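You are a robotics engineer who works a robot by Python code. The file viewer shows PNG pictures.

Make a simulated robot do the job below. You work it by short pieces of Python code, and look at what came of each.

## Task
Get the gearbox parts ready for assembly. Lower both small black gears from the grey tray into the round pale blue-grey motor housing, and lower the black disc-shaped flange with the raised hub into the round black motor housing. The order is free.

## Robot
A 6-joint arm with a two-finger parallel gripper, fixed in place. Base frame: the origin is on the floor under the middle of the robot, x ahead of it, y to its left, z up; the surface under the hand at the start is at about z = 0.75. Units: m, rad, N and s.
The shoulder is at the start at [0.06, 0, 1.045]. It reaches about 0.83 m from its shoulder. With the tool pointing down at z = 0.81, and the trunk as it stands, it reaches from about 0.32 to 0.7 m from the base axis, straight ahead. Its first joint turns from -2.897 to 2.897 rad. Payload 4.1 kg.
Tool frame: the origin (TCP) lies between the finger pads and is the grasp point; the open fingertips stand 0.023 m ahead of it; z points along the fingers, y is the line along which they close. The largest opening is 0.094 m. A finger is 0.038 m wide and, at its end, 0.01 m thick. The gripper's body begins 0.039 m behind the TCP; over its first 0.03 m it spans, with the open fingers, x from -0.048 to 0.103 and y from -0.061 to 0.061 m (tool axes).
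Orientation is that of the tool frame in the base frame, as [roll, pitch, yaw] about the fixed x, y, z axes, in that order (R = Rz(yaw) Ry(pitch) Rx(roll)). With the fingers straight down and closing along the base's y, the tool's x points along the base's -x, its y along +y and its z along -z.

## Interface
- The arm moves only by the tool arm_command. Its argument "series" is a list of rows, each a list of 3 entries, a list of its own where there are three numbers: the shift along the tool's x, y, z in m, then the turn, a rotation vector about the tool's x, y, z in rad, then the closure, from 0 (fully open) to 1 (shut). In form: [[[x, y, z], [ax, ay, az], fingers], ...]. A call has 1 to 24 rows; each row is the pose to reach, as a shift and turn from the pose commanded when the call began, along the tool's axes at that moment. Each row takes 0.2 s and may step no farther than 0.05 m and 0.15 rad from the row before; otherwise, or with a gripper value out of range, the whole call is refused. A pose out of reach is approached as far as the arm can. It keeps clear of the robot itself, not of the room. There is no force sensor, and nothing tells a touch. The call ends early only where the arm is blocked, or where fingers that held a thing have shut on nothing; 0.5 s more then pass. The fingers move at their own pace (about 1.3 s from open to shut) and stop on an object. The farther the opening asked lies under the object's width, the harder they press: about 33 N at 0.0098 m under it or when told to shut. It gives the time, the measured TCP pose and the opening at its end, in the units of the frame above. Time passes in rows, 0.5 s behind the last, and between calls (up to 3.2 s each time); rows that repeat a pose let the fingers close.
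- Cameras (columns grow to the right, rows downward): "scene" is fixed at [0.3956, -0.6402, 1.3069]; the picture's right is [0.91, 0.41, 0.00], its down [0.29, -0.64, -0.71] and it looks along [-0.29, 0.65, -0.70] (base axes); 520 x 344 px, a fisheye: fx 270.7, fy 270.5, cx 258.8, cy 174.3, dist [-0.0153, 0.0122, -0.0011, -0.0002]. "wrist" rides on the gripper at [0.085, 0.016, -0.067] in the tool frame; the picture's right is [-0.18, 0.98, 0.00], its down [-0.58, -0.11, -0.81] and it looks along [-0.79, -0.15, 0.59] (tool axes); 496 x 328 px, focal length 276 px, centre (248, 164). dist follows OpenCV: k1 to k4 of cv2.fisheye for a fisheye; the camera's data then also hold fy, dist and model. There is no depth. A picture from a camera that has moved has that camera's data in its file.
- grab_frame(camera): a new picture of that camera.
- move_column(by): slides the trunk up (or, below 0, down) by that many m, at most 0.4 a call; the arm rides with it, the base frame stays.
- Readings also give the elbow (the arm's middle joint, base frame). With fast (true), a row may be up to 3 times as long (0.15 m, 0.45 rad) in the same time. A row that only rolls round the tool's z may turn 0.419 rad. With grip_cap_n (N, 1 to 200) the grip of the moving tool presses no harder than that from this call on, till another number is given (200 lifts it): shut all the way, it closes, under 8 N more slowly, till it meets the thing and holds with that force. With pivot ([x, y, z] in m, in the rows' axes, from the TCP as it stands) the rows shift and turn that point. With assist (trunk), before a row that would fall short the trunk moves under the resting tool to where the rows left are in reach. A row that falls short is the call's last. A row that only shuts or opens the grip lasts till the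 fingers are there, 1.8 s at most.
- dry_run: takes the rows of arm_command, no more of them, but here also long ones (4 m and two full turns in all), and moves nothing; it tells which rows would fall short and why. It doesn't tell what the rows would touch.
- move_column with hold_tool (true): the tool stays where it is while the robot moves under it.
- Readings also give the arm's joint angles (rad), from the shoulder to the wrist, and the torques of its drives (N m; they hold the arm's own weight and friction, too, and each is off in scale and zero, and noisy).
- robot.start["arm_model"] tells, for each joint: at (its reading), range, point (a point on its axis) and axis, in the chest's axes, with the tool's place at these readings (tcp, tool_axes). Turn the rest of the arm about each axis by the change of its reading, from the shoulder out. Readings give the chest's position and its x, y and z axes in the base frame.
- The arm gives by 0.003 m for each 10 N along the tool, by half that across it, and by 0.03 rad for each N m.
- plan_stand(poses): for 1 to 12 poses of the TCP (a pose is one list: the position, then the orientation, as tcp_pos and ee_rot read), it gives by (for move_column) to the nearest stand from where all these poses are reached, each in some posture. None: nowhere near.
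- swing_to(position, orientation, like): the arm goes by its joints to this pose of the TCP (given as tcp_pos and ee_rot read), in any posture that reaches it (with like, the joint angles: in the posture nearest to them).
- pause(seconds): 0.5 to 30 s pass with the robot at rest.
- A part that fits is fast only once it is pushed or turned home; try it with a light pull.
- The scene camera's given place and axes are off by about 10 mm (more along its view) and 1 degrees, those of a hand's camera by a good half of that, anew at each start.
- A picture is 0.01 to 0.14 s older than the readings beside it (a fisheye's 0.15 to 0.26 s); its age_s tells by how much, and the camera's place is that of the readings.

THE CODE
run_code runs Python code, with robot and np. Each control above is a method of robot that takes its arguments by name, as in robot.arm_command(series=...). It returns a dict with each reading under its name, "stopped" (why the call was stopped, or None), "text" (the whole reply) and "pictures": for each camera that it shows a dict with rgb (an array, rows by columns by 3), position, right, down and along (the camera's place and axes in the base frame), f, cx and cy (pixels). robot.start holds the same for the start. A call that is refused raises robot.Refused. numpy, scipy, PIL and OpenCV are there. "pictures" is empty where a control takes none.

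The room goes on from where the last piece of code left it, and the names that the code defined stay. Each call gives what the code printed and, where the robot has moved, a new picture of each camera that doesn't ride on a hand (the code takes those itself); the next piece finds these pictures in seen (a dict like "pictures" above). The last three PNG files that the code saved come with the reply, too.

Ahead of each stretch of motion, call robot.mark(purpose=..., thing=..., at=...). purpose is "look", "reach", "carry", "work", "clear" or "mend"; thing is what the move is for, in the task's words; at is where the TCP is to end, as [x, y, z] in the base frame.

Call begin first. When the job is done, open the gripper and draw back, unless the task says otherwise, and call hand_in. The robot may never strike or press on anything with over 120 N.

Request:
begin()

```text
The code runs in /workdir/runs/start0.
time: 0.0
tcp_pos: [0.0515, -0.4901, 1.0477]
ee_rot: [3.141, 0.0, -3.142]
width: 0.0941
joint angles: [1.587, 0.433, 0.0, 1.511, 0.0, 1.197, -1.587]
joint torques: [-0.39, -15.24, -0.07, -7.52, 0.11, 0.12, 0.1]
elbow: [0.0561, -0.1649, 1.3144]
trunk travel left (down, up): [-0.475, 0.115]
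chest position: [0.0006, -0.0005, 1.0444]
chest axes: [[1.0, -0.0002, 0.0], [0.0002, 1.0, 0.0001], [0.0, -0.0001, 1.0]]
at 0 s; pictures: scene
```

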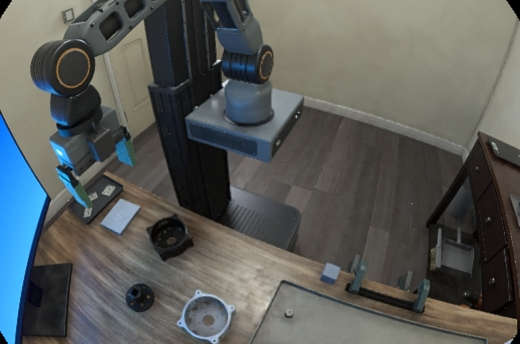

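```python
from PIL import Image
import json
s=robot.start
print(s.keys())
for k,v in s.items():
    if k not in('pictures','text'): print(k,v)
def save(p,name,scale=2,crop=None):
    im=Image.fromarray(p['rgb'])
    if crop: im=im.crop(crop)
    im=im.resize((int(im.width*scale),int(im.height*scale)),Image.LANCZOS); im.save(name)
sc=robot.grab_frame(camera='scene'); print(sc.keys()); print(sc['text'])
wr=robot.grab_frame(camera='wrist'); print(wr['text'])
S0=sc['pictures']['scene'];W0=wr['pictures']['wrist']
for p in(S0,W0): print({k:v for k,v in p.items() if k!='rgb'})
save(S0,'s0.png',3);save(W0,'w0.png',2.5)
```

```text
dict_keys(['stopped', 'text', 'time', 'tcp_pos', 'ee_rot', 'width', 'joint angles', 'joint torques', 'elbow', 'trunk travel left (down, up)', 'chest position', 'chest axes', 'pictures', 'arm_model'])
stopped None
time 0.0
tcp_pos [0.0515, -0.4901, 1.0477]
ee_rot [3.141, 0.0, -3.142]
width 0.0941
joint angles [1.587, 0.433, 0.0, 1.511, 0.0, 1.197, -1.587]
joint torques [-0.39, -15.24, -0.07, -7.52, 0.11, 0.12, 0.1]
elbow [0.0561, -0.1649, 1.3144]
trunk travel left (down, up) [-0.475, 0.115]
chest position [0.0006, -0.0005, 1.0444]
chest axes [[1.0, -0.0002, 0.0], [0.0002, 1.0, 0.0001], [0.0, -0.0001, 1.0]]
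arm_model {'at': [1.58738, 0.43249, 0.0, 1.51128, 0.0, 1.19764, -1.5872], 'range': [[-2.86234, 2.86234], [-1.46608, 2.05949], [0.0, 0.0], [0.03491, 2.56563], [-2.86234, 2.86234], [-2.00713, 2.00713], [-3.00197, 3.00197]], 'point': [[0.06, 0.0001, -0.1608], [0.0601, 0.0001, 0.0001], [0.0594, -0.0392, 0.0851], [0.0574, -0.1636, 0.2683], [0.0555, -0.2772, 0.2628], [0.0519, -0.4905, 0.1793], [0.0519, -0.4905, 0.1093]], 'axis': [[0.0, -0.0001, -1.0], [0.9999, -0.0166, 0.0], [0.0, 0.0, 0.0], [0.9999, -0.0166, 0.0], [-0.0154, -0.9311, -0.3644], [0.9999, -0.0165, -0.0001], [-0.0001, -0.0001, -1.0]], 'slides': [False, False, False, False, False, False, False], 'tcp': [0.0519, -0.4905, 0.0023], 'tool_axes': [[-1.0, 0.0002, 0.0001], [0.0002, 1.0, -0.0001], [-0.0001, -0.0001, -1.0]]}
dict_keys(['stopped', 'text', 'taken', 'pictures'])
taken
taken
{'position': array([ 0.3956, -0.6402,  1.3069]), 'right': array([0.9116, 0.411 , 0.    ]), 'down': array([ 0.2897, -0.6426, -0.7093]), 'along': array([-0.2916,  0.6466, -0.7049]), 'f': 270.7, 'cx': 258.8, 'cy': 174.3, 'fy': 270.5, 'dist': array([-0.0153,  0.0122, -0.0011, -0.0002]), 'model': 'fisheye', 'age_s': 0.166}
{'position': array([-0.0316, -0.4756,  1.1142]), 'right': array([ 0.1836,  0.983 , -0.0023]), 'down': array([ 0.5826, -0.1069,  0.8057]), 'along': array([ 0.7918, -0.1492, -0.5923]), 'f': 275.5, 'cx': 248.0, 'cy': 164.0, 'age_s': 0.03}
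at 0 s; pictures: s0.png, w0.png
```

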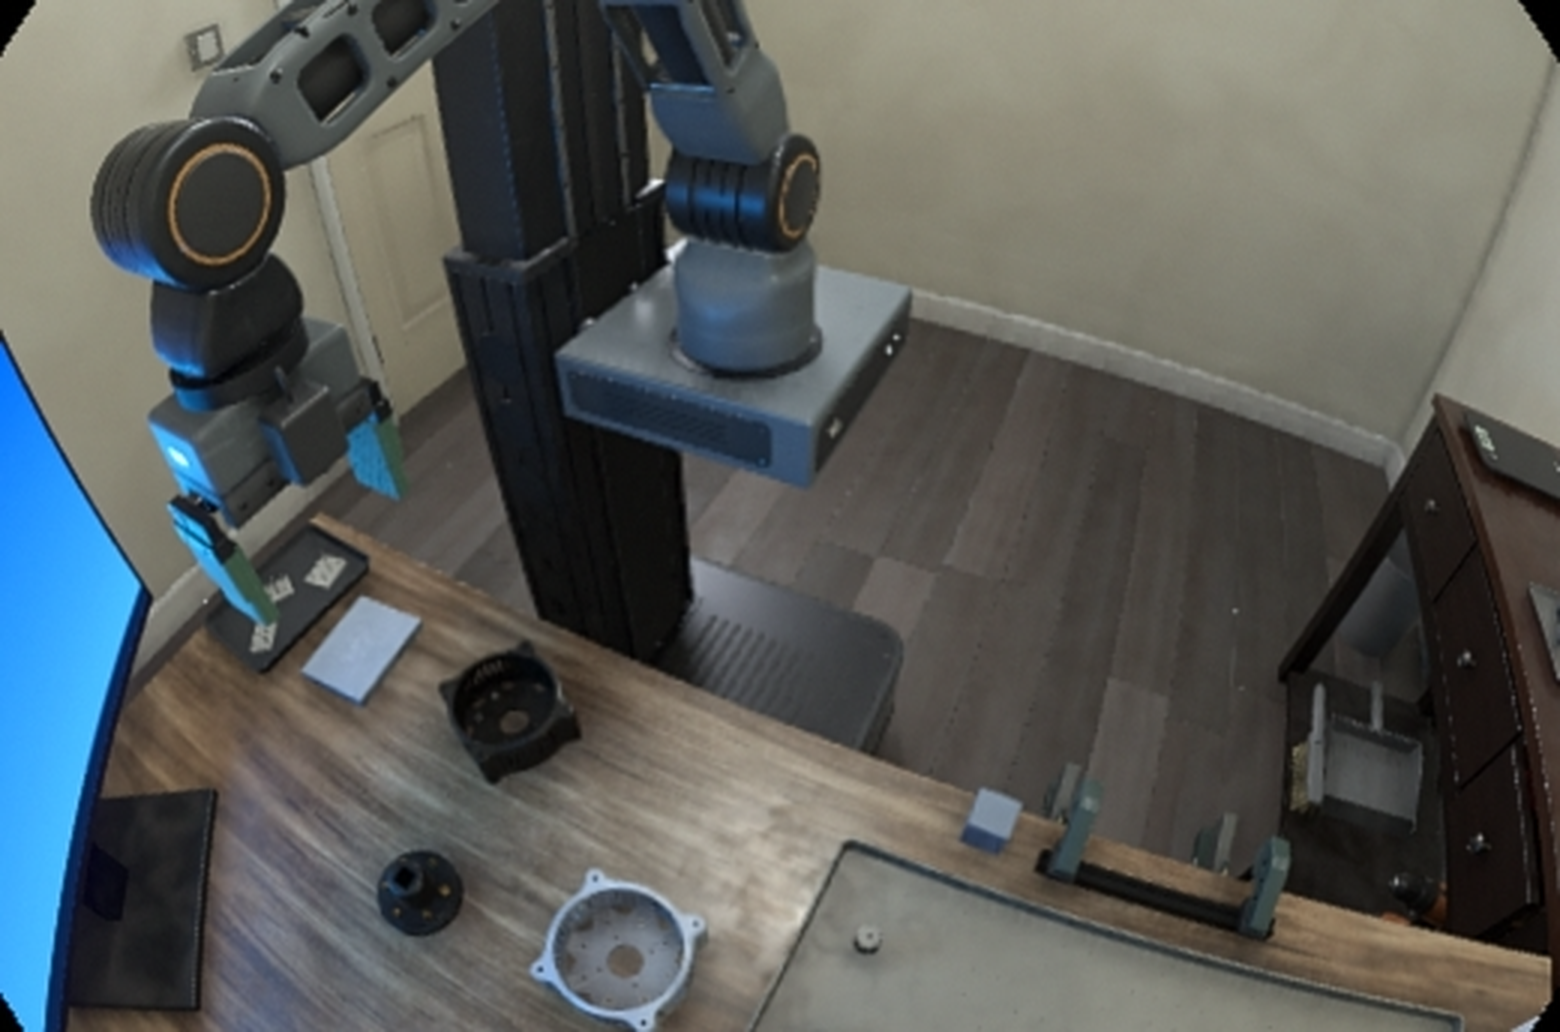

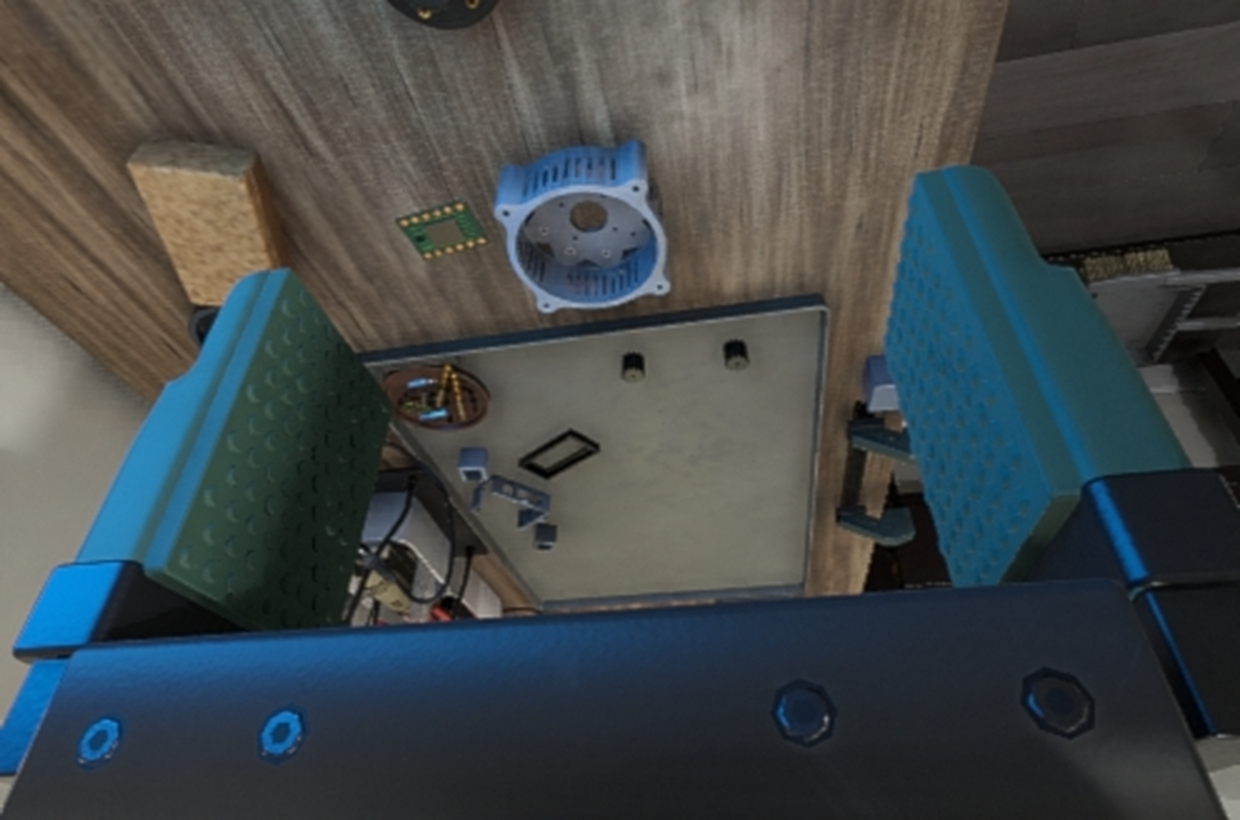

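```python
import cv2
from scipy.spatial.transform import Rotation as Rot
def ray(p,u,v):
    if p.get('model')=='fisheye':
        K=np.array([[p['f'],0,p['cx']],[0,p['fy'],p['cy']],[0,0,1]])
        x,y=cv2.fisheye.undistortPoints(np.array([[[u,v]]],float),K,np.array(p['dist'],float))[0,0]
    else: x,y=(u-p['cx'])/p['f'],(v-p['cy'])/p['f']
    d=x*np.array(p['right'])+y*np.array(p['down'])+np.array(p['along'])
    return np.array(p['position']),d/np.linalg.norm(d)
def onz(p,u,v,z):
    o,d=ray(p,u,v); return o+d*(z-o[2])/d[2]
def proj(p,X):
    X=np.atleast_2d(X)-p['position']; c=np.stack([X@p['right'],X@p['down'],X@p['along']],1)
    if p.get('model')=='fisheye':
        K=np.array([[p['f'],0,p['cx']],[0,p['fy'],p['cy']],[0,0,1]])
        return cv2.fisheye.distortPoints((c[:,:2]/c[:,2:])[None],K,np.array(p['dist'],float))[0]
    return c[:,:2]/c[:,2:]*p['f']+[p['cx'],p['cy']]
def tri(*obs):
    A=np.zeros((3,3));b=np.zeros(3);R=[]
    for p,u,v in obs:
        o,d=ray(p,u,v);M=np.eye(3)-np.outer(d,d);A+=M;b+=M@o;R.append((M,o))
    X=np.linalg.solve(A,b);return X,[round(float(np.linalg.norm(M@(X-o))),4) for M,o in R]
np.set_printoptions(precision=4,suppress=True)
print('gear1',tri((S0,867/3,937/3),(W0,736/2.5,361/2.5)))
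print('blue hole',tri((S0,625/3,961/3),(W0,588/2.5,216/2.5)))
for a,b in [((595,878),(637,185)),((540,969),(506,213)),((697,923),(660,287)),((644,1023),(546,305))]:
    print('ear',tri((S0,a[0]/3,a[1]/3),(W0,b[0]/2.5,b[1]/2.5)))
print('tray corner',tri((S0,848/3,845/3),(W0,826/2.5,307/2.5)))
print('gear2',onz(W0,633/2.5,373/2.5,.77),'gear1',onz(W0,736/2.5,361/2.5,.77))
print('flange',onz(S0,420/3,893/3,.755),'black',onz(S0,514/3,722/3,.755))
save(S0,'a.png',7,(110,200,250,344));save(W0,'b.png',6,(140,0,340,200))
```

```text
gear1 (array([ 0.3892, -0.4686,  0.7612]), [0.0063, 0.0063])
blue hole (array([ 0.2455, -0.5535,  0.7457]), [0.0041, 0.0041])
ear (array([ 0.2059, -0.5149,  0.7767]), [0.0041, 0.0041])
ear (array([ 0.2083, -0.5925,  0.781 ]), [0.0031, 0.0031])
ear (array([ 0.2839, -0.5127,  0.7796]), [0.0042, 0.0042])
ear (array([ 0.2858, -0.5907,  0.7806]), [0.004, 0.004])
tray corner (array([ 0.35  , -0.4022,  0.7516]), [0.0083, 0.0083])
gear2 [ 0.3821 -0.5432  0.77  ] gear1 [ 0.3821 -0.4629  0.77  ]
flange [ 0.0875 -0.5919  0.755 ] black [ 0.0675 -0.4303  0.755 ]
at 0 s; pictures: a.png, b.png
```

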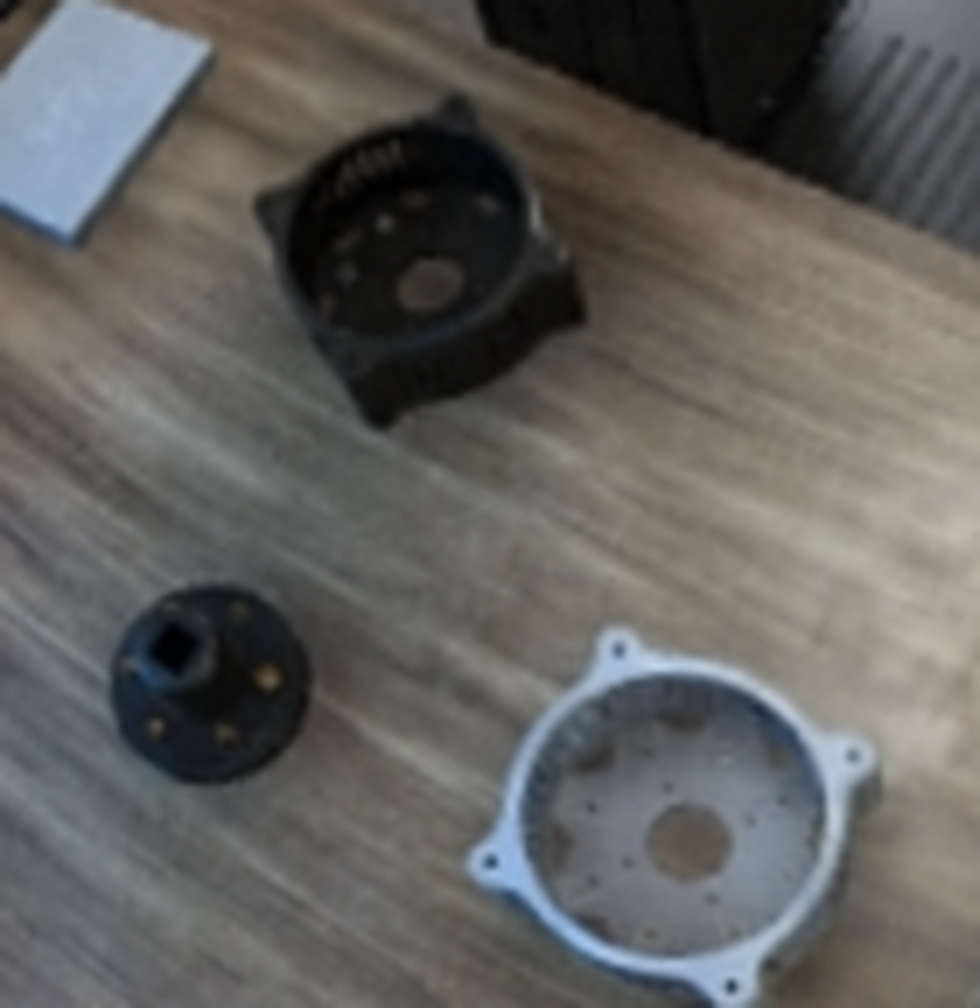

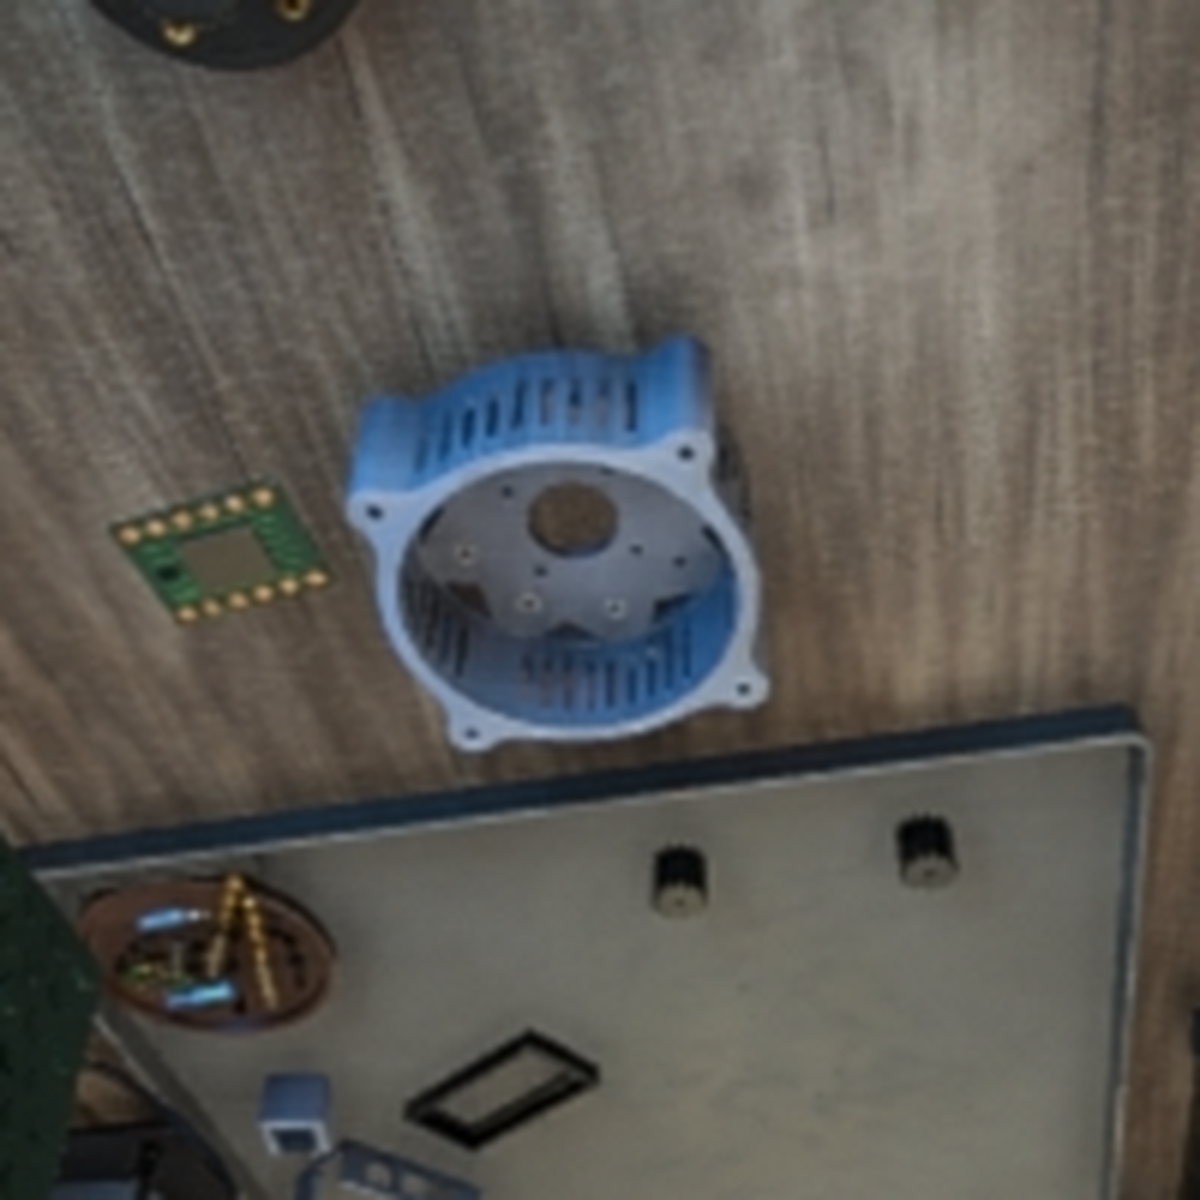

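```python
for uv in [(215,790),(200,1008),(98,800)]: print('mon base',onz(S0,uv[0]/3,uv[1]/3,.755))
for z in (.8,.85,.9): print('mon edge',z,onz(S0,150/3,595/3,z),onz(S0,95/3,800/3,z),onz(S0,62/3,1025/3,z))
o,d=ray(S0,150/3,595/3);print(d, d[1]/d[0]);o,d=ray(S0,2/3,335/3);print(d,d[1]/d[0])
A=lambda x,y:(110+x/7-.5,200+y/7-.5)
for n,pts,z in [('fl disc',[(110,685),(311,685),(210,585),(210,783)],.752),('hub',[(133,650),(215,650),(172,612),(172,690)],.78),('blk rim in',[(288,240),(530,230),(410,122),(400,340)],.785),('blk hole',[(398,285),(465,285),(430,257),(430,312)],.75),('blue in',[(522,815),(825,815),(675,675),(675,958)],.78),('blue hole',[(648,843),(730,843),(690,803),(690,883)],.748)]:
    P=np.array([onz(S0,*A(*p),z) for p in pts]);print(n,P.mean(0),np.linalg.norm(P[0]-P[1]),np.linalg.norm(P[2]-P[3]))
print(proj(S0,[[0.0515,-0.4901+s*0.047,1.0477-0.023] for s in(-1,1)])*3)
print(robot.plan_stand(poses=[[x,y,z,np.pi,0,np.pi] for x,y,z in [(0.0875,-.592,.78),(0.0675,-.43,.78),(0.385,-.545,.78),(0.385,-.465,.78),(.245,-.553,.78),(.245,-.553,.88)]])['text'])
save(S0,'a.png',7,(30,90,170,230))
```

```text
mon base [-0.1387 -0.6294  0.755 ]
mon base [-0.0139 -0.7803  0.755 ]
mon base [-0.2523 -0.7195  0.755 ]
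mon edge 0.8 [-0.3502 -0.5307  0.8   ] [-0.2026 -0.7153  0.8   ] [-0.0788 -0.8722  0.8   ]
mon edge 0.85 [-0.2766 -0.5415  0.85  ] [-0.1436 -0.7079  0.85  ] [-0.032  -0.8494  0.85  ]
mon edge 0.9 [-0.2031 -0.5523  0.9   ] [-0.0846 -0.7005  0.9   ] [ 0.0148 -0.8265  0.9   ]
[-0.821   0.1205 -0.558 ] -0.14676682393472065
[-0.9565  0.1505 -0.2497] -0.15735051781231793
fl disc [ 0.0838 -0.5916  0.752 ] 0.07100017256814561 0.0695542479133466
hub [ 0.0825 -0.5915  0.78  ] 0.028165673278360746 0.026501509966313584
blk rim in [ 0.0635 -0.4276  0.785 ] 0.0866962491982611 0.08938320781644267
blk hole [ 0.063  -0.4276  0.75  ] 0.02504374106976459 0.023160793347991315
blue in [ 0.2443 -0.5569  0.78  ] 0.08640207482972694 0.08621520926555594
blue hole [ 0.2438 -0.5573  0.748 ] 0.024539199879818036 0.025589516574569843
[[261.5463 587.8031]
 [372.6514 477.5084]]
by: None
at 0 s; pictures: scene, a.png
```

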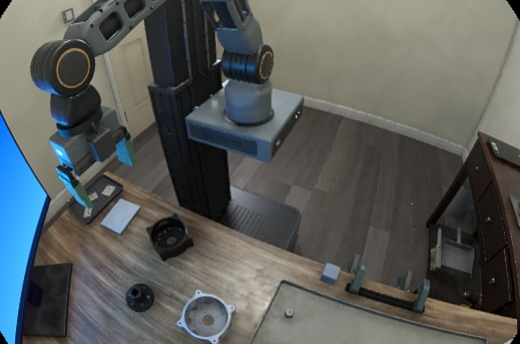

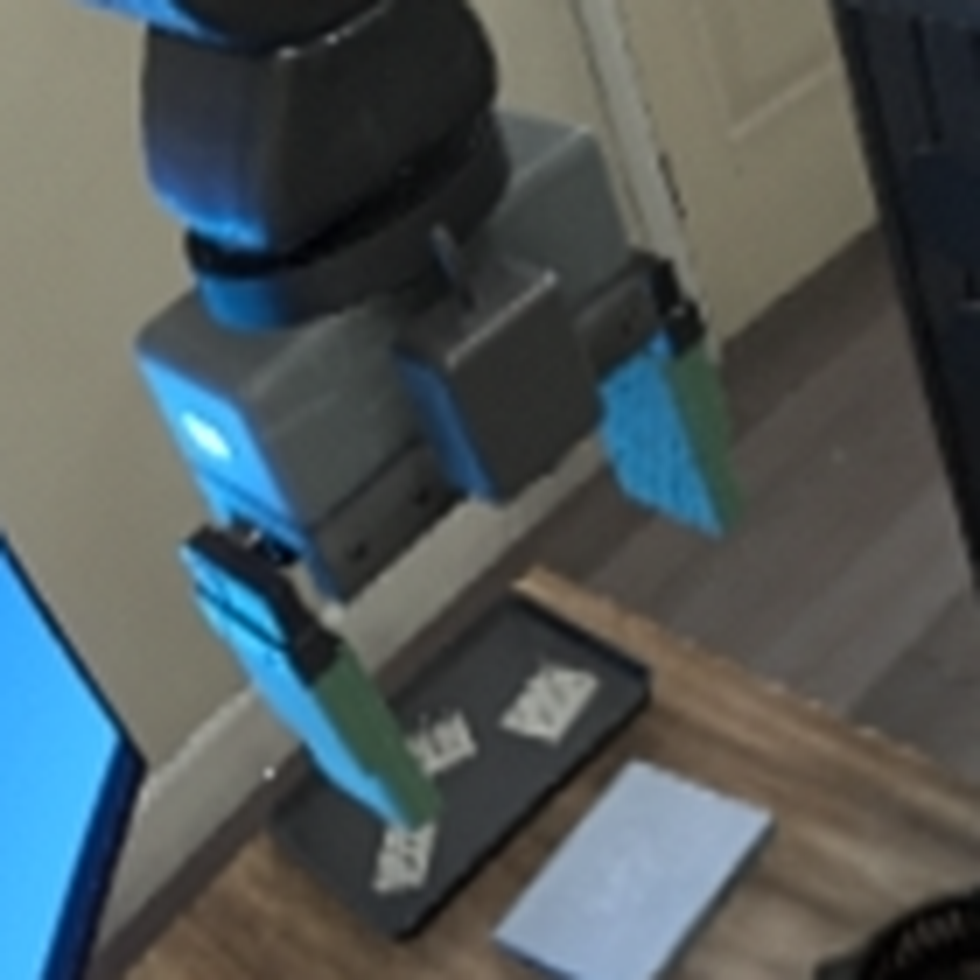

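```python
R0=Rot.from_euler('xyz',[np.pi,0,np.pi])
cmd={'p':np.array([0.0515,-0.4901,1.0477]),'R':R0,'g':0.0}
def row(p,R,g):
    Ri=cmd['R'].inv()
    return [Ri.apply(np.array(p)-cmd['p']).tolist(),(Ri*R).as_rotvec().tolist(),float(g)]
for P in [(0.0875,-.592,.78),(0.0675,-.43,.78),(0.385,-.545,.78),(0.385,-.545,.85),(0.385,-.465,.78),(.245,-.553,.78),(.245,-.553,.88)]:
    print(P,robot.plan_stand(poses=[[*P,np.pi,0,np.pi]])['text'],'|',robot.dry_run(series=[row(P,R0,0)])['text'])
```

```text
(0.0875, -0.592, 0.78) by: -0.1 | every row is in reach
(0.0675, -0.43, 0.78) by: 0.0 | every row is in reach
(0.385, -0.545, 0.78) by: None | every row is in reach
(0.385, -0.545, 0.85) by: None | every row is in reach
(0.385, -0.465, 0.78) by: -0.1 | every row is in reach
(0.245, -0.553, 0.78) by: -0.1 | every row is in reach
(0.245, -0.553, 0.88) by: 0.0 | every row is in reach
at 0 s; pictures: scene
```

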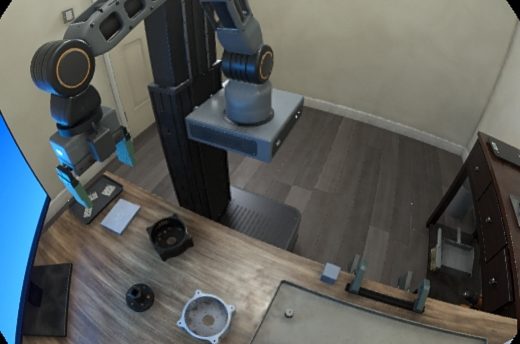

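```python
from scipy.interpolate import BSpline
def gw(w): return float(np.clip(1-w/0.094,0,1))
def plan(ctrl,R=None,g=None,v=0.16,n=None,gspan=(0,1),rspan=(0,1)):
    P=np.array([cmd['p']]+[np.array(c,float) for c in ctrl]);k=min(2,len(P)-1)
    t=np.r_[[0]*k,np.linspace(0,1,len(P)-k+1),[1]*k]
    C=BSpline(t,P,k)(np.linspace(0,1,600));L=np.r_[0,np.cumsum(np.linalg.norm(np.diff(C,axis=0),axis=1))]
    R=cmd['R'] if R is None else R; g=cmd['g'] if g is None else g
    rv=(cmd['R'].inv()*R).as_rotvec()
    if n is None: n=int(min(24,max(3,np.ceil(L[-1]*1.4/(v*.2)),np.ceil(np.linalg.norm(rv)*1.4/.14/(rspan[1]-rspan[0])))))
    rows=[];pts=[]
    for i in range(1,n+1):
        u=i/n;s=.25*u+.75*(3*u*u-2*u**3)
        p=np.array([np.interp(s*L[-1],L,C[:,j]) for j in range(3)])
        sr=np.clip((s-rspan[0])/(rspan[1]-rspan[0]),0,1);sg=np.clip((s-gspan[0])/(gspan[1]-gspan[0]),0,1)
        rows.append(row(p,cmd['R']*Rot.from_rotvec(rv*sr),cmd['g']+(g-cmd['g'])*sg));pts.append(p)
    return rows,np.array(pts),P[-1],R,g
def show(r):
    print('stopped',r['stopped'],'t',r['time'],'tcp',r['tcp_pos'],'rot',r['ee_rot'],'w',r['width'],'\n q',r['joint angles'],'tau',r['joint torques'],'chest',r['chest position'])
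def go(ctrl,R=None,g=None,kw={},**k):
    global last
    rows,pts,p,R,g=plan(ctrl,R,g,**k)
    r=robot.arm_command(series=rows,**kw);cmd.update(p=p,R=R,g=g);last=r;show(r)
    if r['stopped']: print(r['text'])
    return r
def grip(g,**kw):
    global last
    r=robot.arm_command(series=[[[0,0,0],[0,0,0],g]],**kw);cmd['g']=g;last=r;show(r);return r
def wrist(): return robot.grab_frame(camera='wrist')['pictures']['wrist']
def scene(): return robot.grab_frame(camera='scene')['pictures']['scene']
robot.mark(purpose='reach',thing='black disc-shaped flange',at=[0.064,-0.585,0.85])
r=go([(0.055,-0.565,0.96),(0.064,-0.585,0.85)],g=gw(0.06),v=.2)
W1=wrist();S1=scene();save(W1,'w1.png',3)
```

```text
stopped None t 2.5 tcp [0.0647, -0.5851, 0.8503] rot [3.139, -0.003, 3.141] w 0.0591 
 q [1.562, 1.009, 0.0, 1.14, -0.003, 0.995, -1.56] tau [-0.79, -20.13, 0.1, -6.61, 0.22, 0.06, 0.05] chest [0.0007, -0.0005, 1.0444]
at 2 s; pictures: scene, w1.png
```

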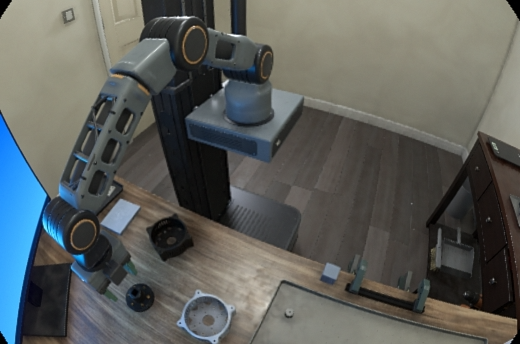

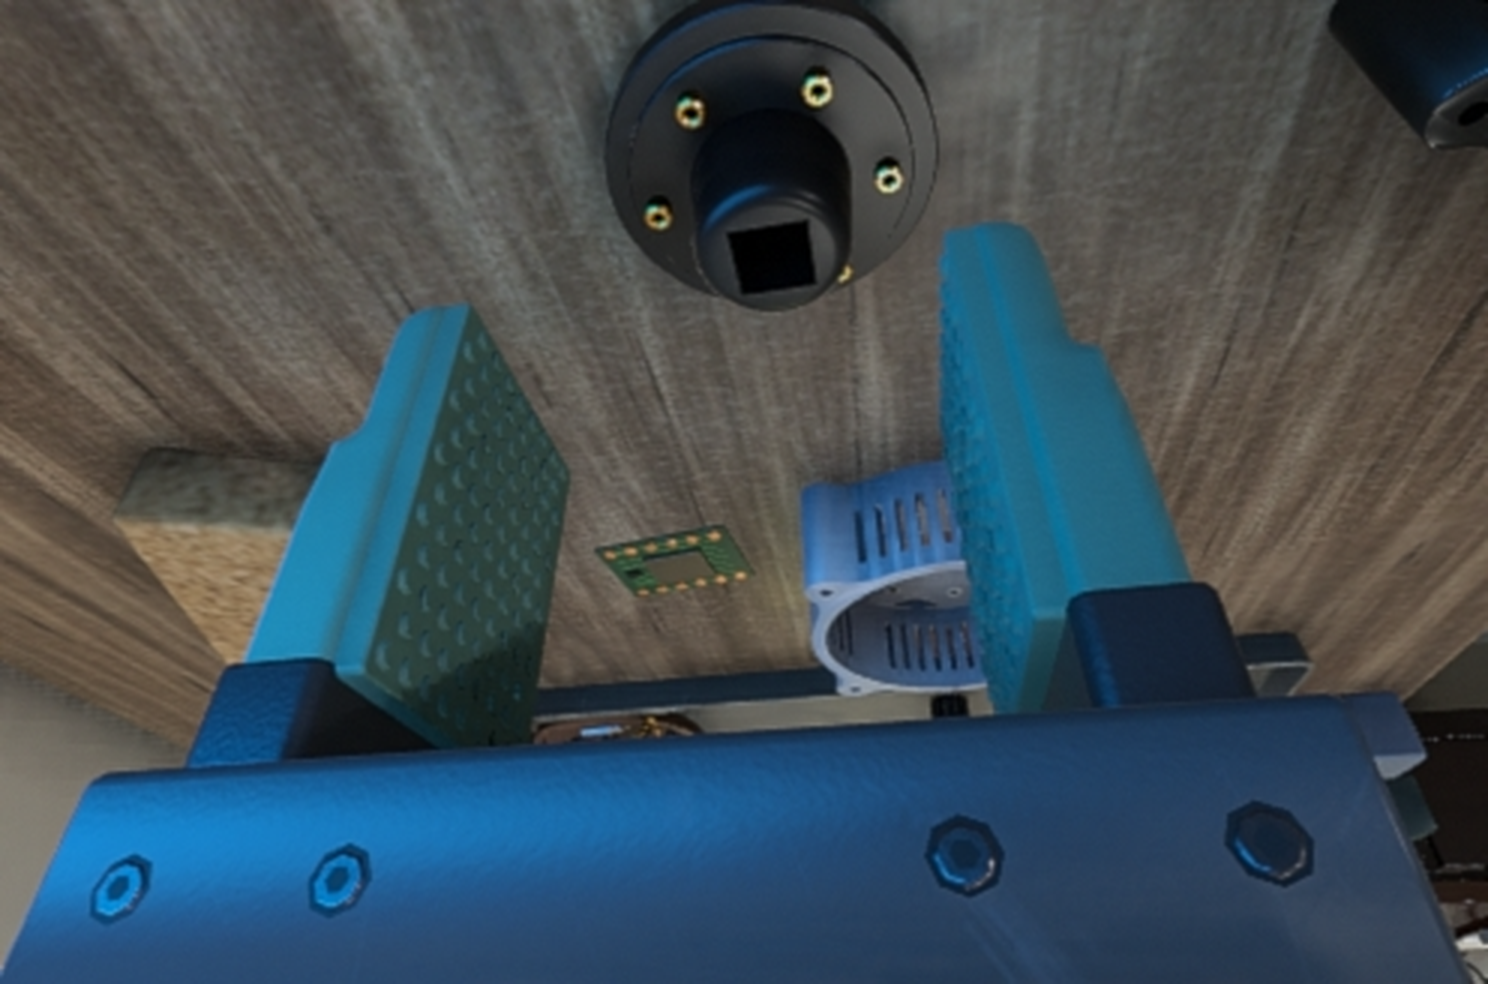

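```python
B=lambda x,y:(140+x/6-.5,y/6-.5)
C3=lambda x,y:(x/3-.5,y/3-.5)
for n,a,b in [('ear1',(374,513),(826,593)),('ear2',(472,734),(855,689)),('pad1',(130,535),(611,555)),('pad2',(263,496),(716,535)),('pad3',(187,613),(643,592)),('pad4',(317,578),(740,575)),('screw',(293,3),(840,272))]:
    print(n,tri((W0,*B(*a)),(W1,*C3(*b))))
print('hub',tri((W1,*C3(773,257)),(S0,*A(172,647))))
for a,b in [((818,90),(170,608)),((690,112),(130,665)),((657,215),(156,726)),((889,179),(241,610)),((840,272),(267,678))]:
    print('scr',tri((W1,*C3(*a)),(S0,*A(*b))))
Rm=Rot.from_euler('xyz',last['ee_rot']);T=np.array(last['tcp_pos'])
for sy in(-1,1):
    for sx in (1,-1): print(sy,sx,(proj(W1,T+Rm.apply([sx*.019,sy*last['width']/2,.023]))+.5)*3)
for z in(.78,.79,.80): print(z,onz(W1,*C3(773,257),z))
for z in(.75,.76,.77): print(z,(onz(W1,*C3(657,215),z)+onz(W1,*C3(889,179),z))/2)
print({k:v for k,v in W1.items() if k!='rgb'})
save(W1,'a.png',8,(190,0,330,120));save(S1,'b.png',8,(60,230,180,330))
```

```text
ear1 (array([ 0.2   , -0.5862,  0.7934]), [0.0002, 0.0002])
ear2 (array([ 0.2754, -0.5834,  0.7927]), [0.0002, 0.0002])
pad1 (array([ 0.2203, -0.6641,  0.7583]), [0.0001, 0.0001])
pad2 (array([ 0.2148, -0.6245,  0.7583]), [0.0002, 0.0002])
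pad3 (array([ 0.2483, -0.6602,  0.7583]), [0.0002, 0.0002])
pad4 (array([ 0.2439, -0.621 ,  0.7574]), [0.0005, 0.0005])
screw (array([ 0.0976, -0.5709,  0.7729]), [0.0002, 0.0002])
hub (array([ 0.0835, -0.5873,  0.7824]), [0.0037, 0.0037])
scr (array([ 0.0623, -0.5748,  0.7624]), [0.0036, 0.0036])
scr (array([ 0.0624, -0.5993,  0.7615]), [0.003, 0.003])
scr (array([ 0.0834, -0.6114,  0.7622]), [0.0027, 0.0027])
scr (array([ 0.0839, -0.5623,  0.7624]), [0.0035, 0.0035])
scr (array([ 0.1057, -0.5757,  0.7625]), [0.0046, 0.0046])
-1 1 [[508.9652 272.8013]]
-1 -1 [[600.1178 448.5991]]
1 1 [[956.1261 202.3838]]
1 -1 [[951.9138 405.8104]]
0.78 [ 0.0858 -0.584   0.78  ]
0.79 [ 0.0782 -0.5829  0.79  ]
0.8 [ 0.0705 -0.5819  0.8   ]
0.75 [ 0.0922 -0.5849  0.75  ]
0.76 [ 0.0856 -0.584   0.76  ]
0.77 [ 0.0789 -0.5831  0.77  ]
{'position': array([-0.0193, -0.57  ,  0.9175]), 'right': array([0.1848, 0.9828, 0.0011]), 'down': array([ 0.5835, -0.1107,  0.8046]), 'along': array([ 0.7909, -0.148 , -0.5939]), 'f': 275.5, 'cx': 248.0, 'cy': 164.0, 'age_s': 0.044}
at 2 s; pictures: a.png, b.png
```

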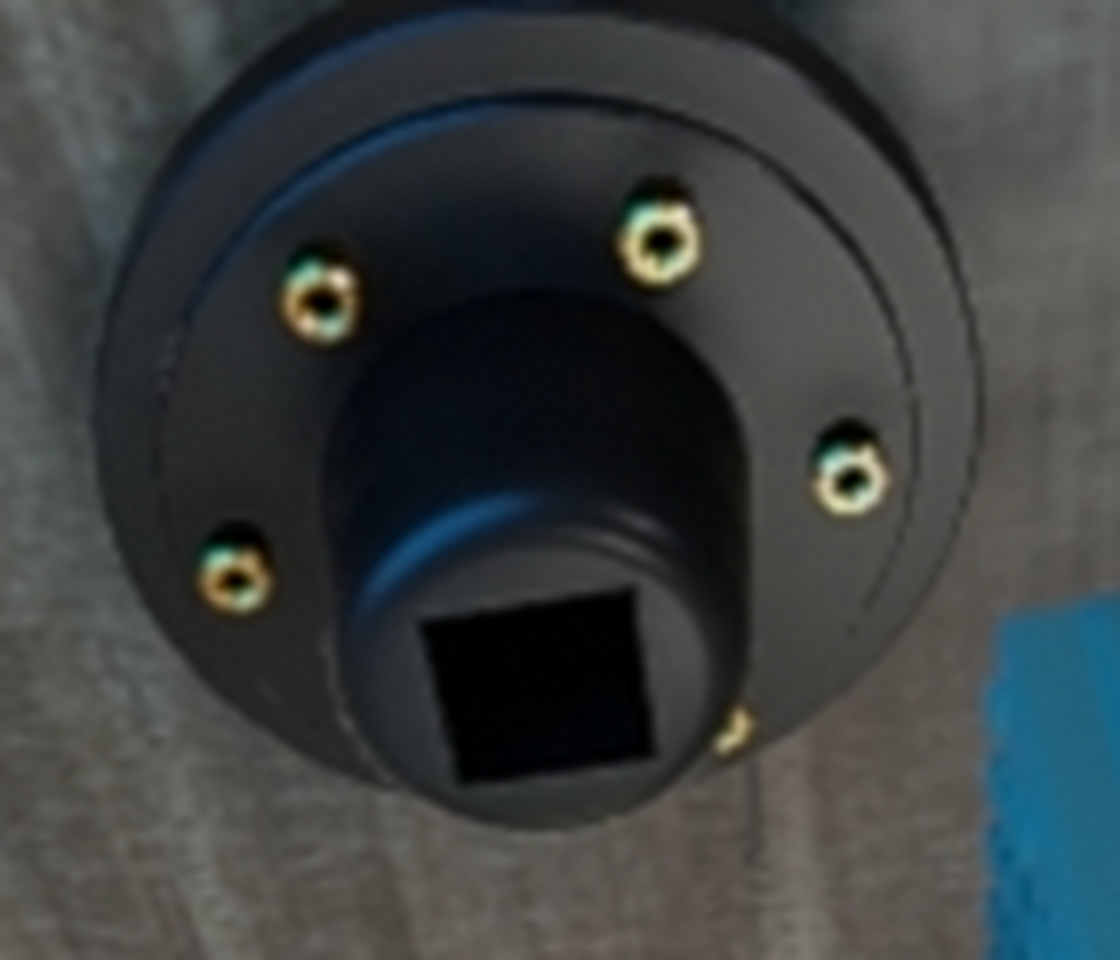

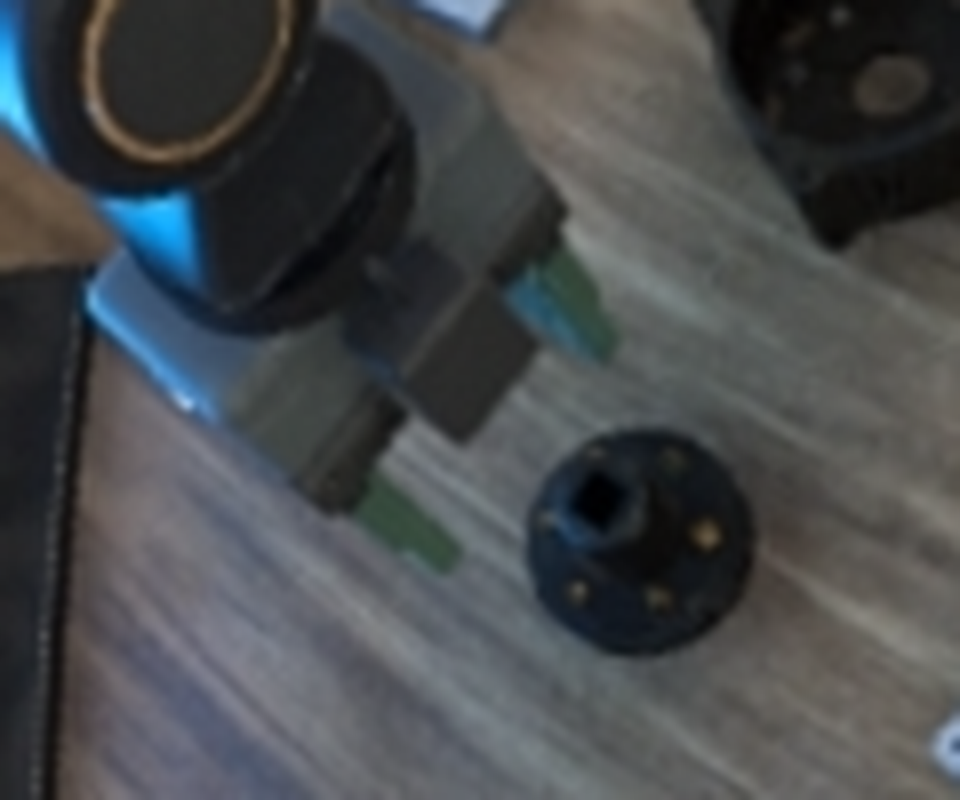

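```python
from scipy.optimize import least_squares
views={}
def addview(n,p,r): views[n]=dict(p=p,T=np.array(r['tcp_pos']),R=Rot.from_euler('xyz',r['ee_rot']),w=r['width'])
addview('W0',W0,robot.start);addview('S0',S0,robot.start);addview('W1',W1,last);addview('S1',S1,last)
def cam(n,x=None):
    x=cal if x is None else x
    v=views[n];p=dict(v['p'])
    if n[0]=='W': dp=v['R'].apply(x[0:3]);dR=Rot.from_rotvec(v['R'].apply(x[3:6]))
    else: dp=x[6:9];dR=Rot.from_rotvec(x[9:12])
    p['position']=p['position']+dp
    for k in('right','down','along'): p[k]=dR.apply(p[k])
    return p
def Z(s,ox=0,oy=0): return lambda x,y:(ox+x/s-.5,oy+y/s-.5)
C25=Z(2.5);D=Z(8,190,0)
feat={
'ear1':[('W0',B(374,513)),('W1',C3(826,593)),('S0',A(490,862))],
'ear2':[('W0',B(472,734)),('W1',C3(855,689)),('S0',A(731,986))],
'ear3':[('W0',B(686,454)),('S0',A(619,650))],
'ear4':[('W0',B(744,689)),('S0',A(853,754))],
'bluehole':[('W0',B(573,519)),('S0',A(689,843))],
'pad1':[('W0',B(130,535)),('W1',C3(611,555))],'pad2':[('W0',B(263,496)),('W1',C3(716,535))],
'pad3':[('W0',B(187,613)),('W1',C3(643,592))],'pad4':[('W0',B(317,578)),('W1',C3(740,575))],
'hub':[('W1',D(541,688)),('S0',A(172,647))],
's1':[('W1',D(660,241)),('S0',A(170,606))],'s2':[('W1',D(321,301)),('S0',A(129,665))],
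's3':[('W1',D(235,579)),('S0',A(156,726))],'s4':[('W1',D(850,479)),('S0',A(240,610))],
's5':[('W1',D(720,724)),('S0',A(266,677)),('W0',B(293,3))],
's6':[('S0',A(226,733)),('W0',B(180,33))],
'g1':[('W0',B(930,872)),('S0',C3(868,936))],
}
fing=[('W0',1,-1,C25(289,268)),('W0',-1,-1,C25(392,405)),('W0',1,1,C25(918,175)),
('W1',1,-1,C3(468,305)),('W1',-1,-1,C3(570,470)),('W1',1,1,D(997,620)),
('S0',-1,1,Z(7,30,90)(722,535)),('S0',1,1,Z(7,30,90)(620,487)),('S0',-1,-1,Z(7,30,90)(440,803)),
('S1',-1,-1,Z(8,60,230)(463,550)),('S1',-1,1,Z(8,60,230)(607,365))]
cal=np.zeros(12)
def BA(verbose=True):
    global cal,PT
    names=list(feat);X0=np.array([tri(*[(cam(v),*uv) for v,uv in feat[n]])[0] for n in names])
    def res(x):
        cs={n:cam(n,x) for n in views};X=x[12:].reshape(-1,3);r=[]
        for n,P in zip(names,X):
            for v,uv in feat[n]: r+=list((proj(cs[v],P)[0]-uv)/.5)
        for v,sx,sy,uv in fing:
            V=views[v];r+=list((proj(cs[v],V['T']+V['R'].apply([sx*.019,sy*V['w']/2,.023]))[0]-uv)/(1.5 if v[0]=='W' else .8))
        r+=list(x[:12]/np.r_[[.005]*3,[.009]*3,[.01]*3,[.017]*3])
        return np.array(r)
    s=least_squares(res,np.r_[cal,X0.ravel()],loss='soft_l1',x_scale=.01);cal=s.x[:12];PT=dict(zip(names,s.x[12:].reshape(-1,3)))
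    print('cal',cal,'rms',np.sqrt(np.mean(s.fun**2)),'max',np.abs(s.fun).max())
    if verbose:
        for n in names: print(n,PT[n])
        print(s.fun[-12-2*len(fing):-12].round(1))
BA()
print('flange centre',np.mean([PT['s%d'%i] for i in range(1,7)],0),'blue',np.mean([PT['ear%d'%i] for i in range(1,5)],0))
```

```text
cal [-0.0013  0.0031  0.0076  0.0011 -0.0016 -0.0042 -0.0073  0.0097 -0.0038
  0.0148 -0.0028  0.0197] rms 0.4594326358861679 max 2.071126835642758
ear1 [ 0.2023 -0.5825  0.7859]
ear2 [ 0.2777 -0.5794  0.7854]
ear3 [ 0.1997 -0.5074  0.7855]
ear4 [ 0.2743 -0.5039  0.7856]
bluehole [ 0.2382 -0.5434  0.752 ]
pad1 [ 0.2237 -0.6608  0.7503]
pad2 [ 0.2179 -0.6209  0.7503]
pad3 [ 0.2517 -0.6568  0.7504]
pad4 [ 0.247  -0.6174  0.7496]
hub [ 0.0793 -0.5795  0.7835]
s1 [ 0.0588 -0.5679  0.7655]
s2 [ 0.0593 -0.5913  0.7645]
s3 [ 0.0798 -0.6029  0.7642]
s4 [ 0.0796 -0.5561  0.7644]
s5 [ 0.1004 -0.5677  0.764 ]
s6 [ 0.1013 -0.5913  0.7649]
g1 [ 0.3781 -0.4587  0.7689]
[-0.2 -0.9  0.8  0.6  0.1 -0.8  0.4 -0.3  0.5  2.1 -1.4  0.4 -0.8 -0.3
  0.1  0.5  0.5 -0.2  0.5 -0.5 -0.9  0.6]
flange centre [ 0.0799 -0.5796  0.7646] blue [ 0.2385 -0.5433  0.7856]
at 2 s; pictures: none, as the robot has not moved
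```

```python
FL=np.array([0.0797,-0.5796,0.791])
robot.mark(purpose='reach',thing='black disc-shaped flange',at=FL.tolist())
r=go([(FL[0],FL[1],0.83),FL],g=gw(0.046),v=.09)
W2=wrist();S2=scene();addview('W2',W2,r);addview('S2',S2,r);save(W2,'w2.png',3);save(S2,'b.png',8,(90,200,210,330))
```

```text
stopped None t 4.2 tcp [0.0797, -0.581, 0.79] rot [3.141, -0.001, 3.141] w 0.0448 
 q [1.536, 1.112, 0.0, 1.141, -0.002, 0.89, -1.536] tau [-0.74, -20.01, 0.01, -6.67, 0.17, 0.08, 0.02] chest [0.0007, -0.0005, 1.0444]
at 4 s; pictures: scene, w2.png, b.png
```

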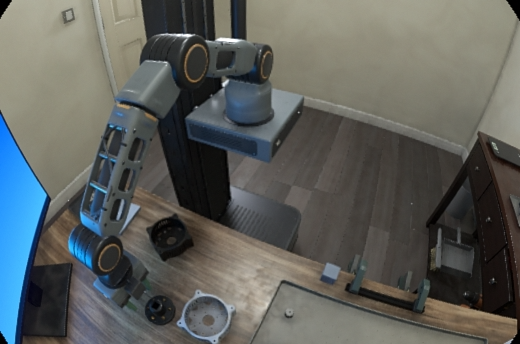

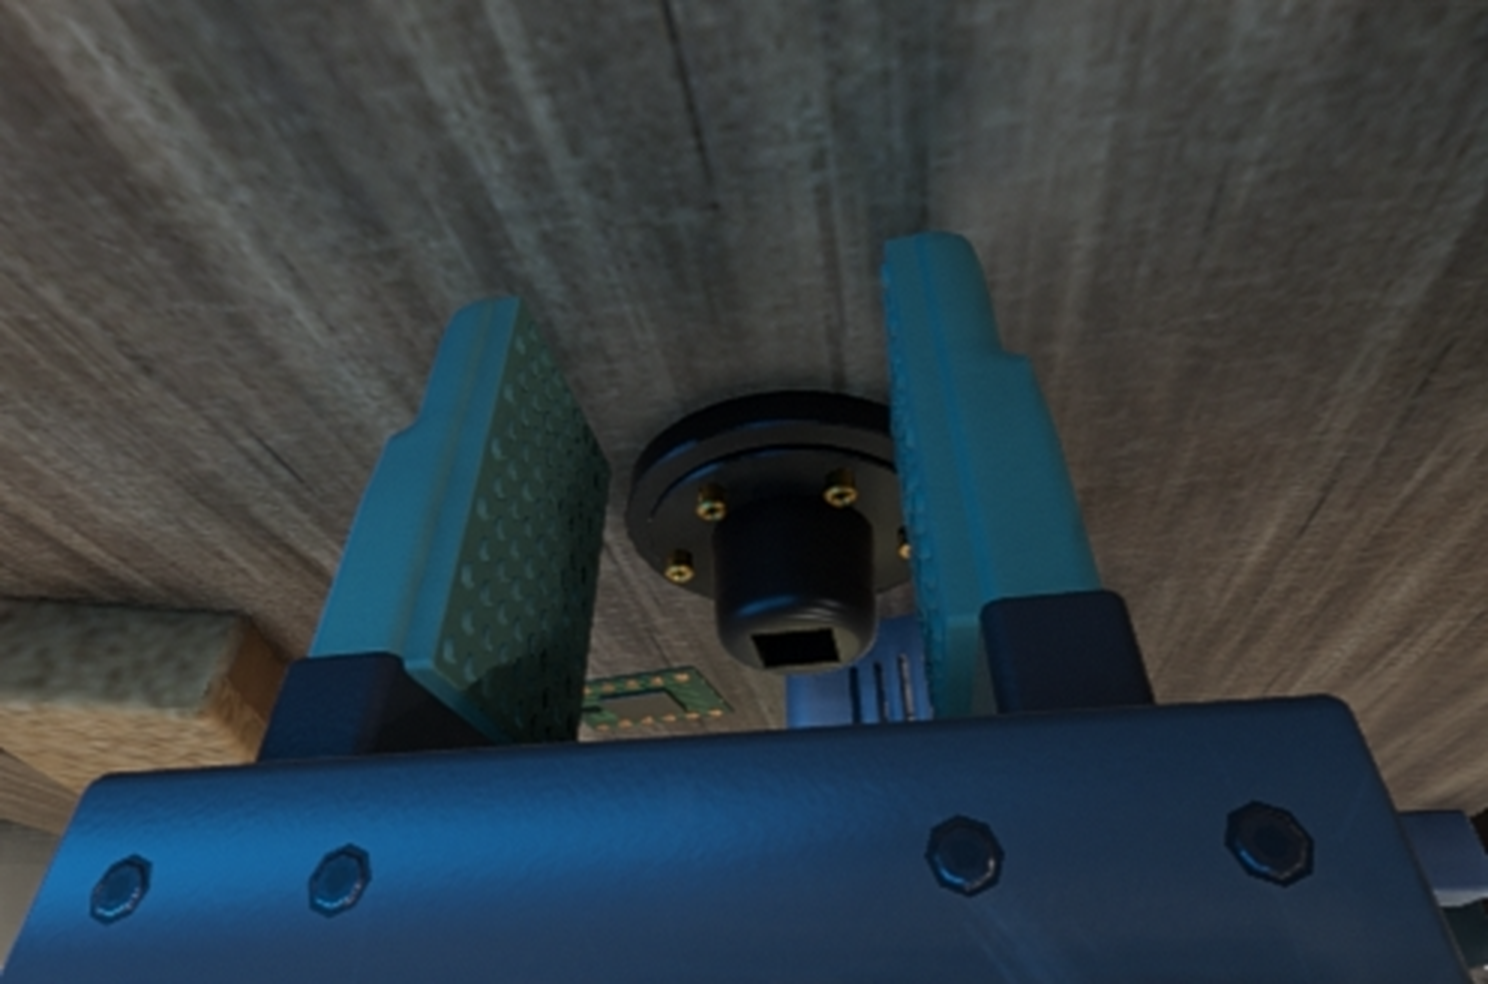

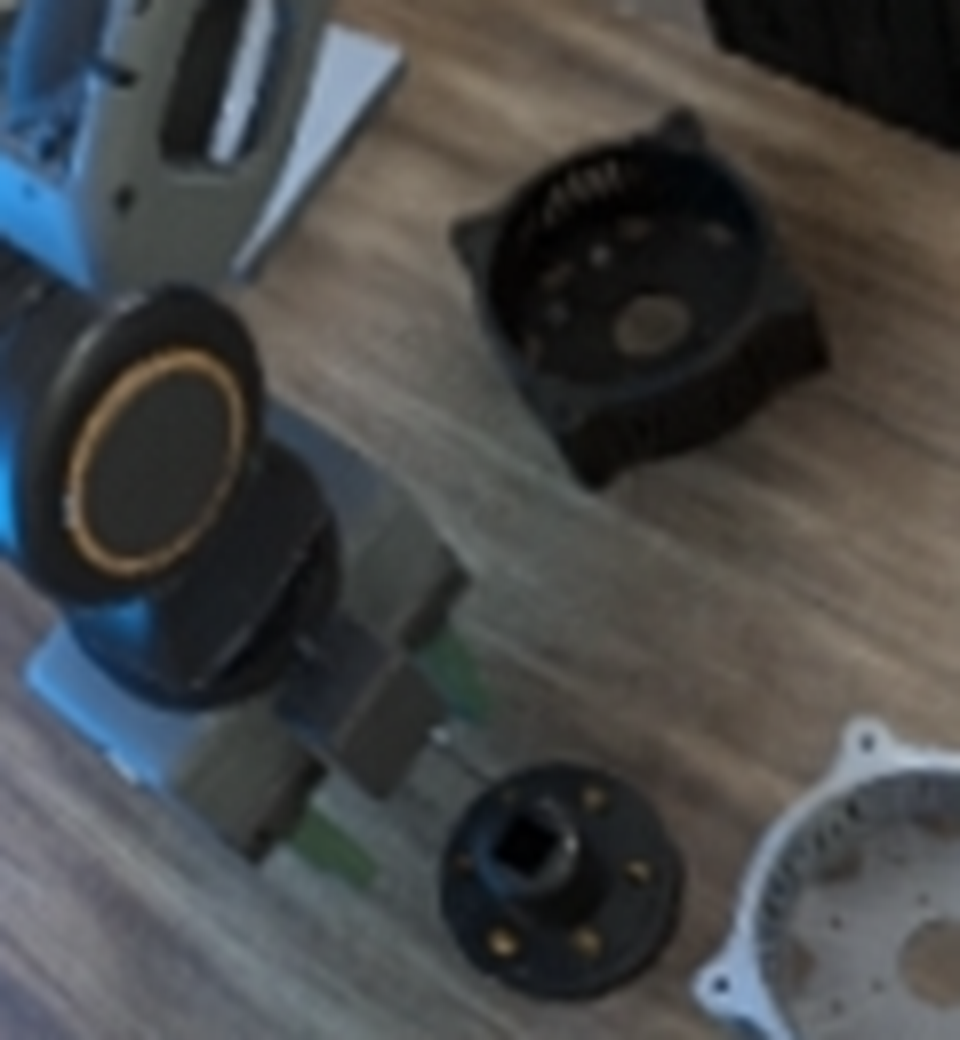

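```python
E=Z(8,90,200)
feat.update({'n1':[('W2',C3(841,494)),('S2',E(510,795))],'n2':[('W2',C3(711,510)),('S2',E(465,862))],'n3':[('W2',C3(679,573)),('S2',E(503,941))],'nhub':[('W2',C3(796,649)),('S2',E(520,843))]})
feat['pad2'].append(('W2',C3(682,678)));feat['pad4'].append(('W2',C3(715,713)))
fing+=[('W2',1,-1,C3(518,296)),('W2',-1,-1,C3(611,465)),('W2',1,1,C3(886,241)),('S2',-1,-1,E(378,865))]
BA()
for uv in [(510,795),(465,862),(503,941),(587,940),(638,870),(595,797)]: print(onz(cam('S2'),*E(*uv),.7645))
W2b=wrist();S2b=scene()
print(np.abs(W2b['rgb'].astype(int)-W2['rgb']).mean())
d=np.abs(S2b['rgb'].astype(int)-S0['rgb']).clip(0,85).astype(np.uint8)*3
save({'rgb':d},'a.png',2.5);save(W2b,'b.png',8,(190,110,330,240))
```

```text
cal [-0.0014  0.003   0.0077  0.0012 -0.0017 -0.0034 -0.0078  0.0095 -0.0036
  0.0143 -0.0037  0.0185] rms 0.5708242628593093 max 3.920100737739896
ear1 [ 0.2023 -0.5827  0.7859]
ear2 [ 0.2777 -0.5797  0.7853]
ear3 [ 0.1998 -0.5077  0.7854]
ear4 [ 0.2743 -0.5043  0.7855]
bluehole [ 0.2382 -0.5437  0.7519]
pad1 [ 0.2236 -0.6611  0.7502]
pad2 [ 0.217  -0.621   0.7512]
pad3 [ 0.2516 -0.6571  0.7503]
pad4 [ 0.2454 -0.6173  0.7511]
hub [ 0.0793 -0.5797  0.7834]
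s1 [ 0.0589 -0.5681  0.7654]
s2 [ 0.0593 -0.5914  0.7644]
s3 [ 0.0798 -0.6031  0.7641]
s4 [ 0.0797 -0.5563  0.7643]
s5 [ 0.1004 -0.5679  0.7639]
s6 [ 0.1013 -0.5915  0.7648]
g1 [ 0.3782 -0.4591  0.7688]
n1 [ 0.1159 -0.5666  0.7643]
n2 [ 0.1165 -0.5902  0.7644]
n3 [ 0.1383 -0.6017  0.7637]
nhub [ 0.136  -0.578   0.7838]
[-0.1 -0.8  1.   0.7  0.5 -0.8  0.6 -0.2  0.7  2.2 -1.1  0.5 -0.8 -0.3
  0.   0.4  0.5 -0.2  0.5 -0.5 -0.9  0.6  0.1 -0.8 -0.3  1.1 -3.9 -0.2
  0.9 -0.2]
[ 0.116  -0.5667  0.7645]
[ 0.1166 -0.5896  0.7645]
[ 0.1386 -0.602   0.7645]
[ 0.1578 -0.5891  0.7645]
[ 0.1586 -0.5653  0.7645]
[ 0.1367 -0.5543  0.7645]
11.475404864935745
at 4 s; pictures: a.png, b.png
```

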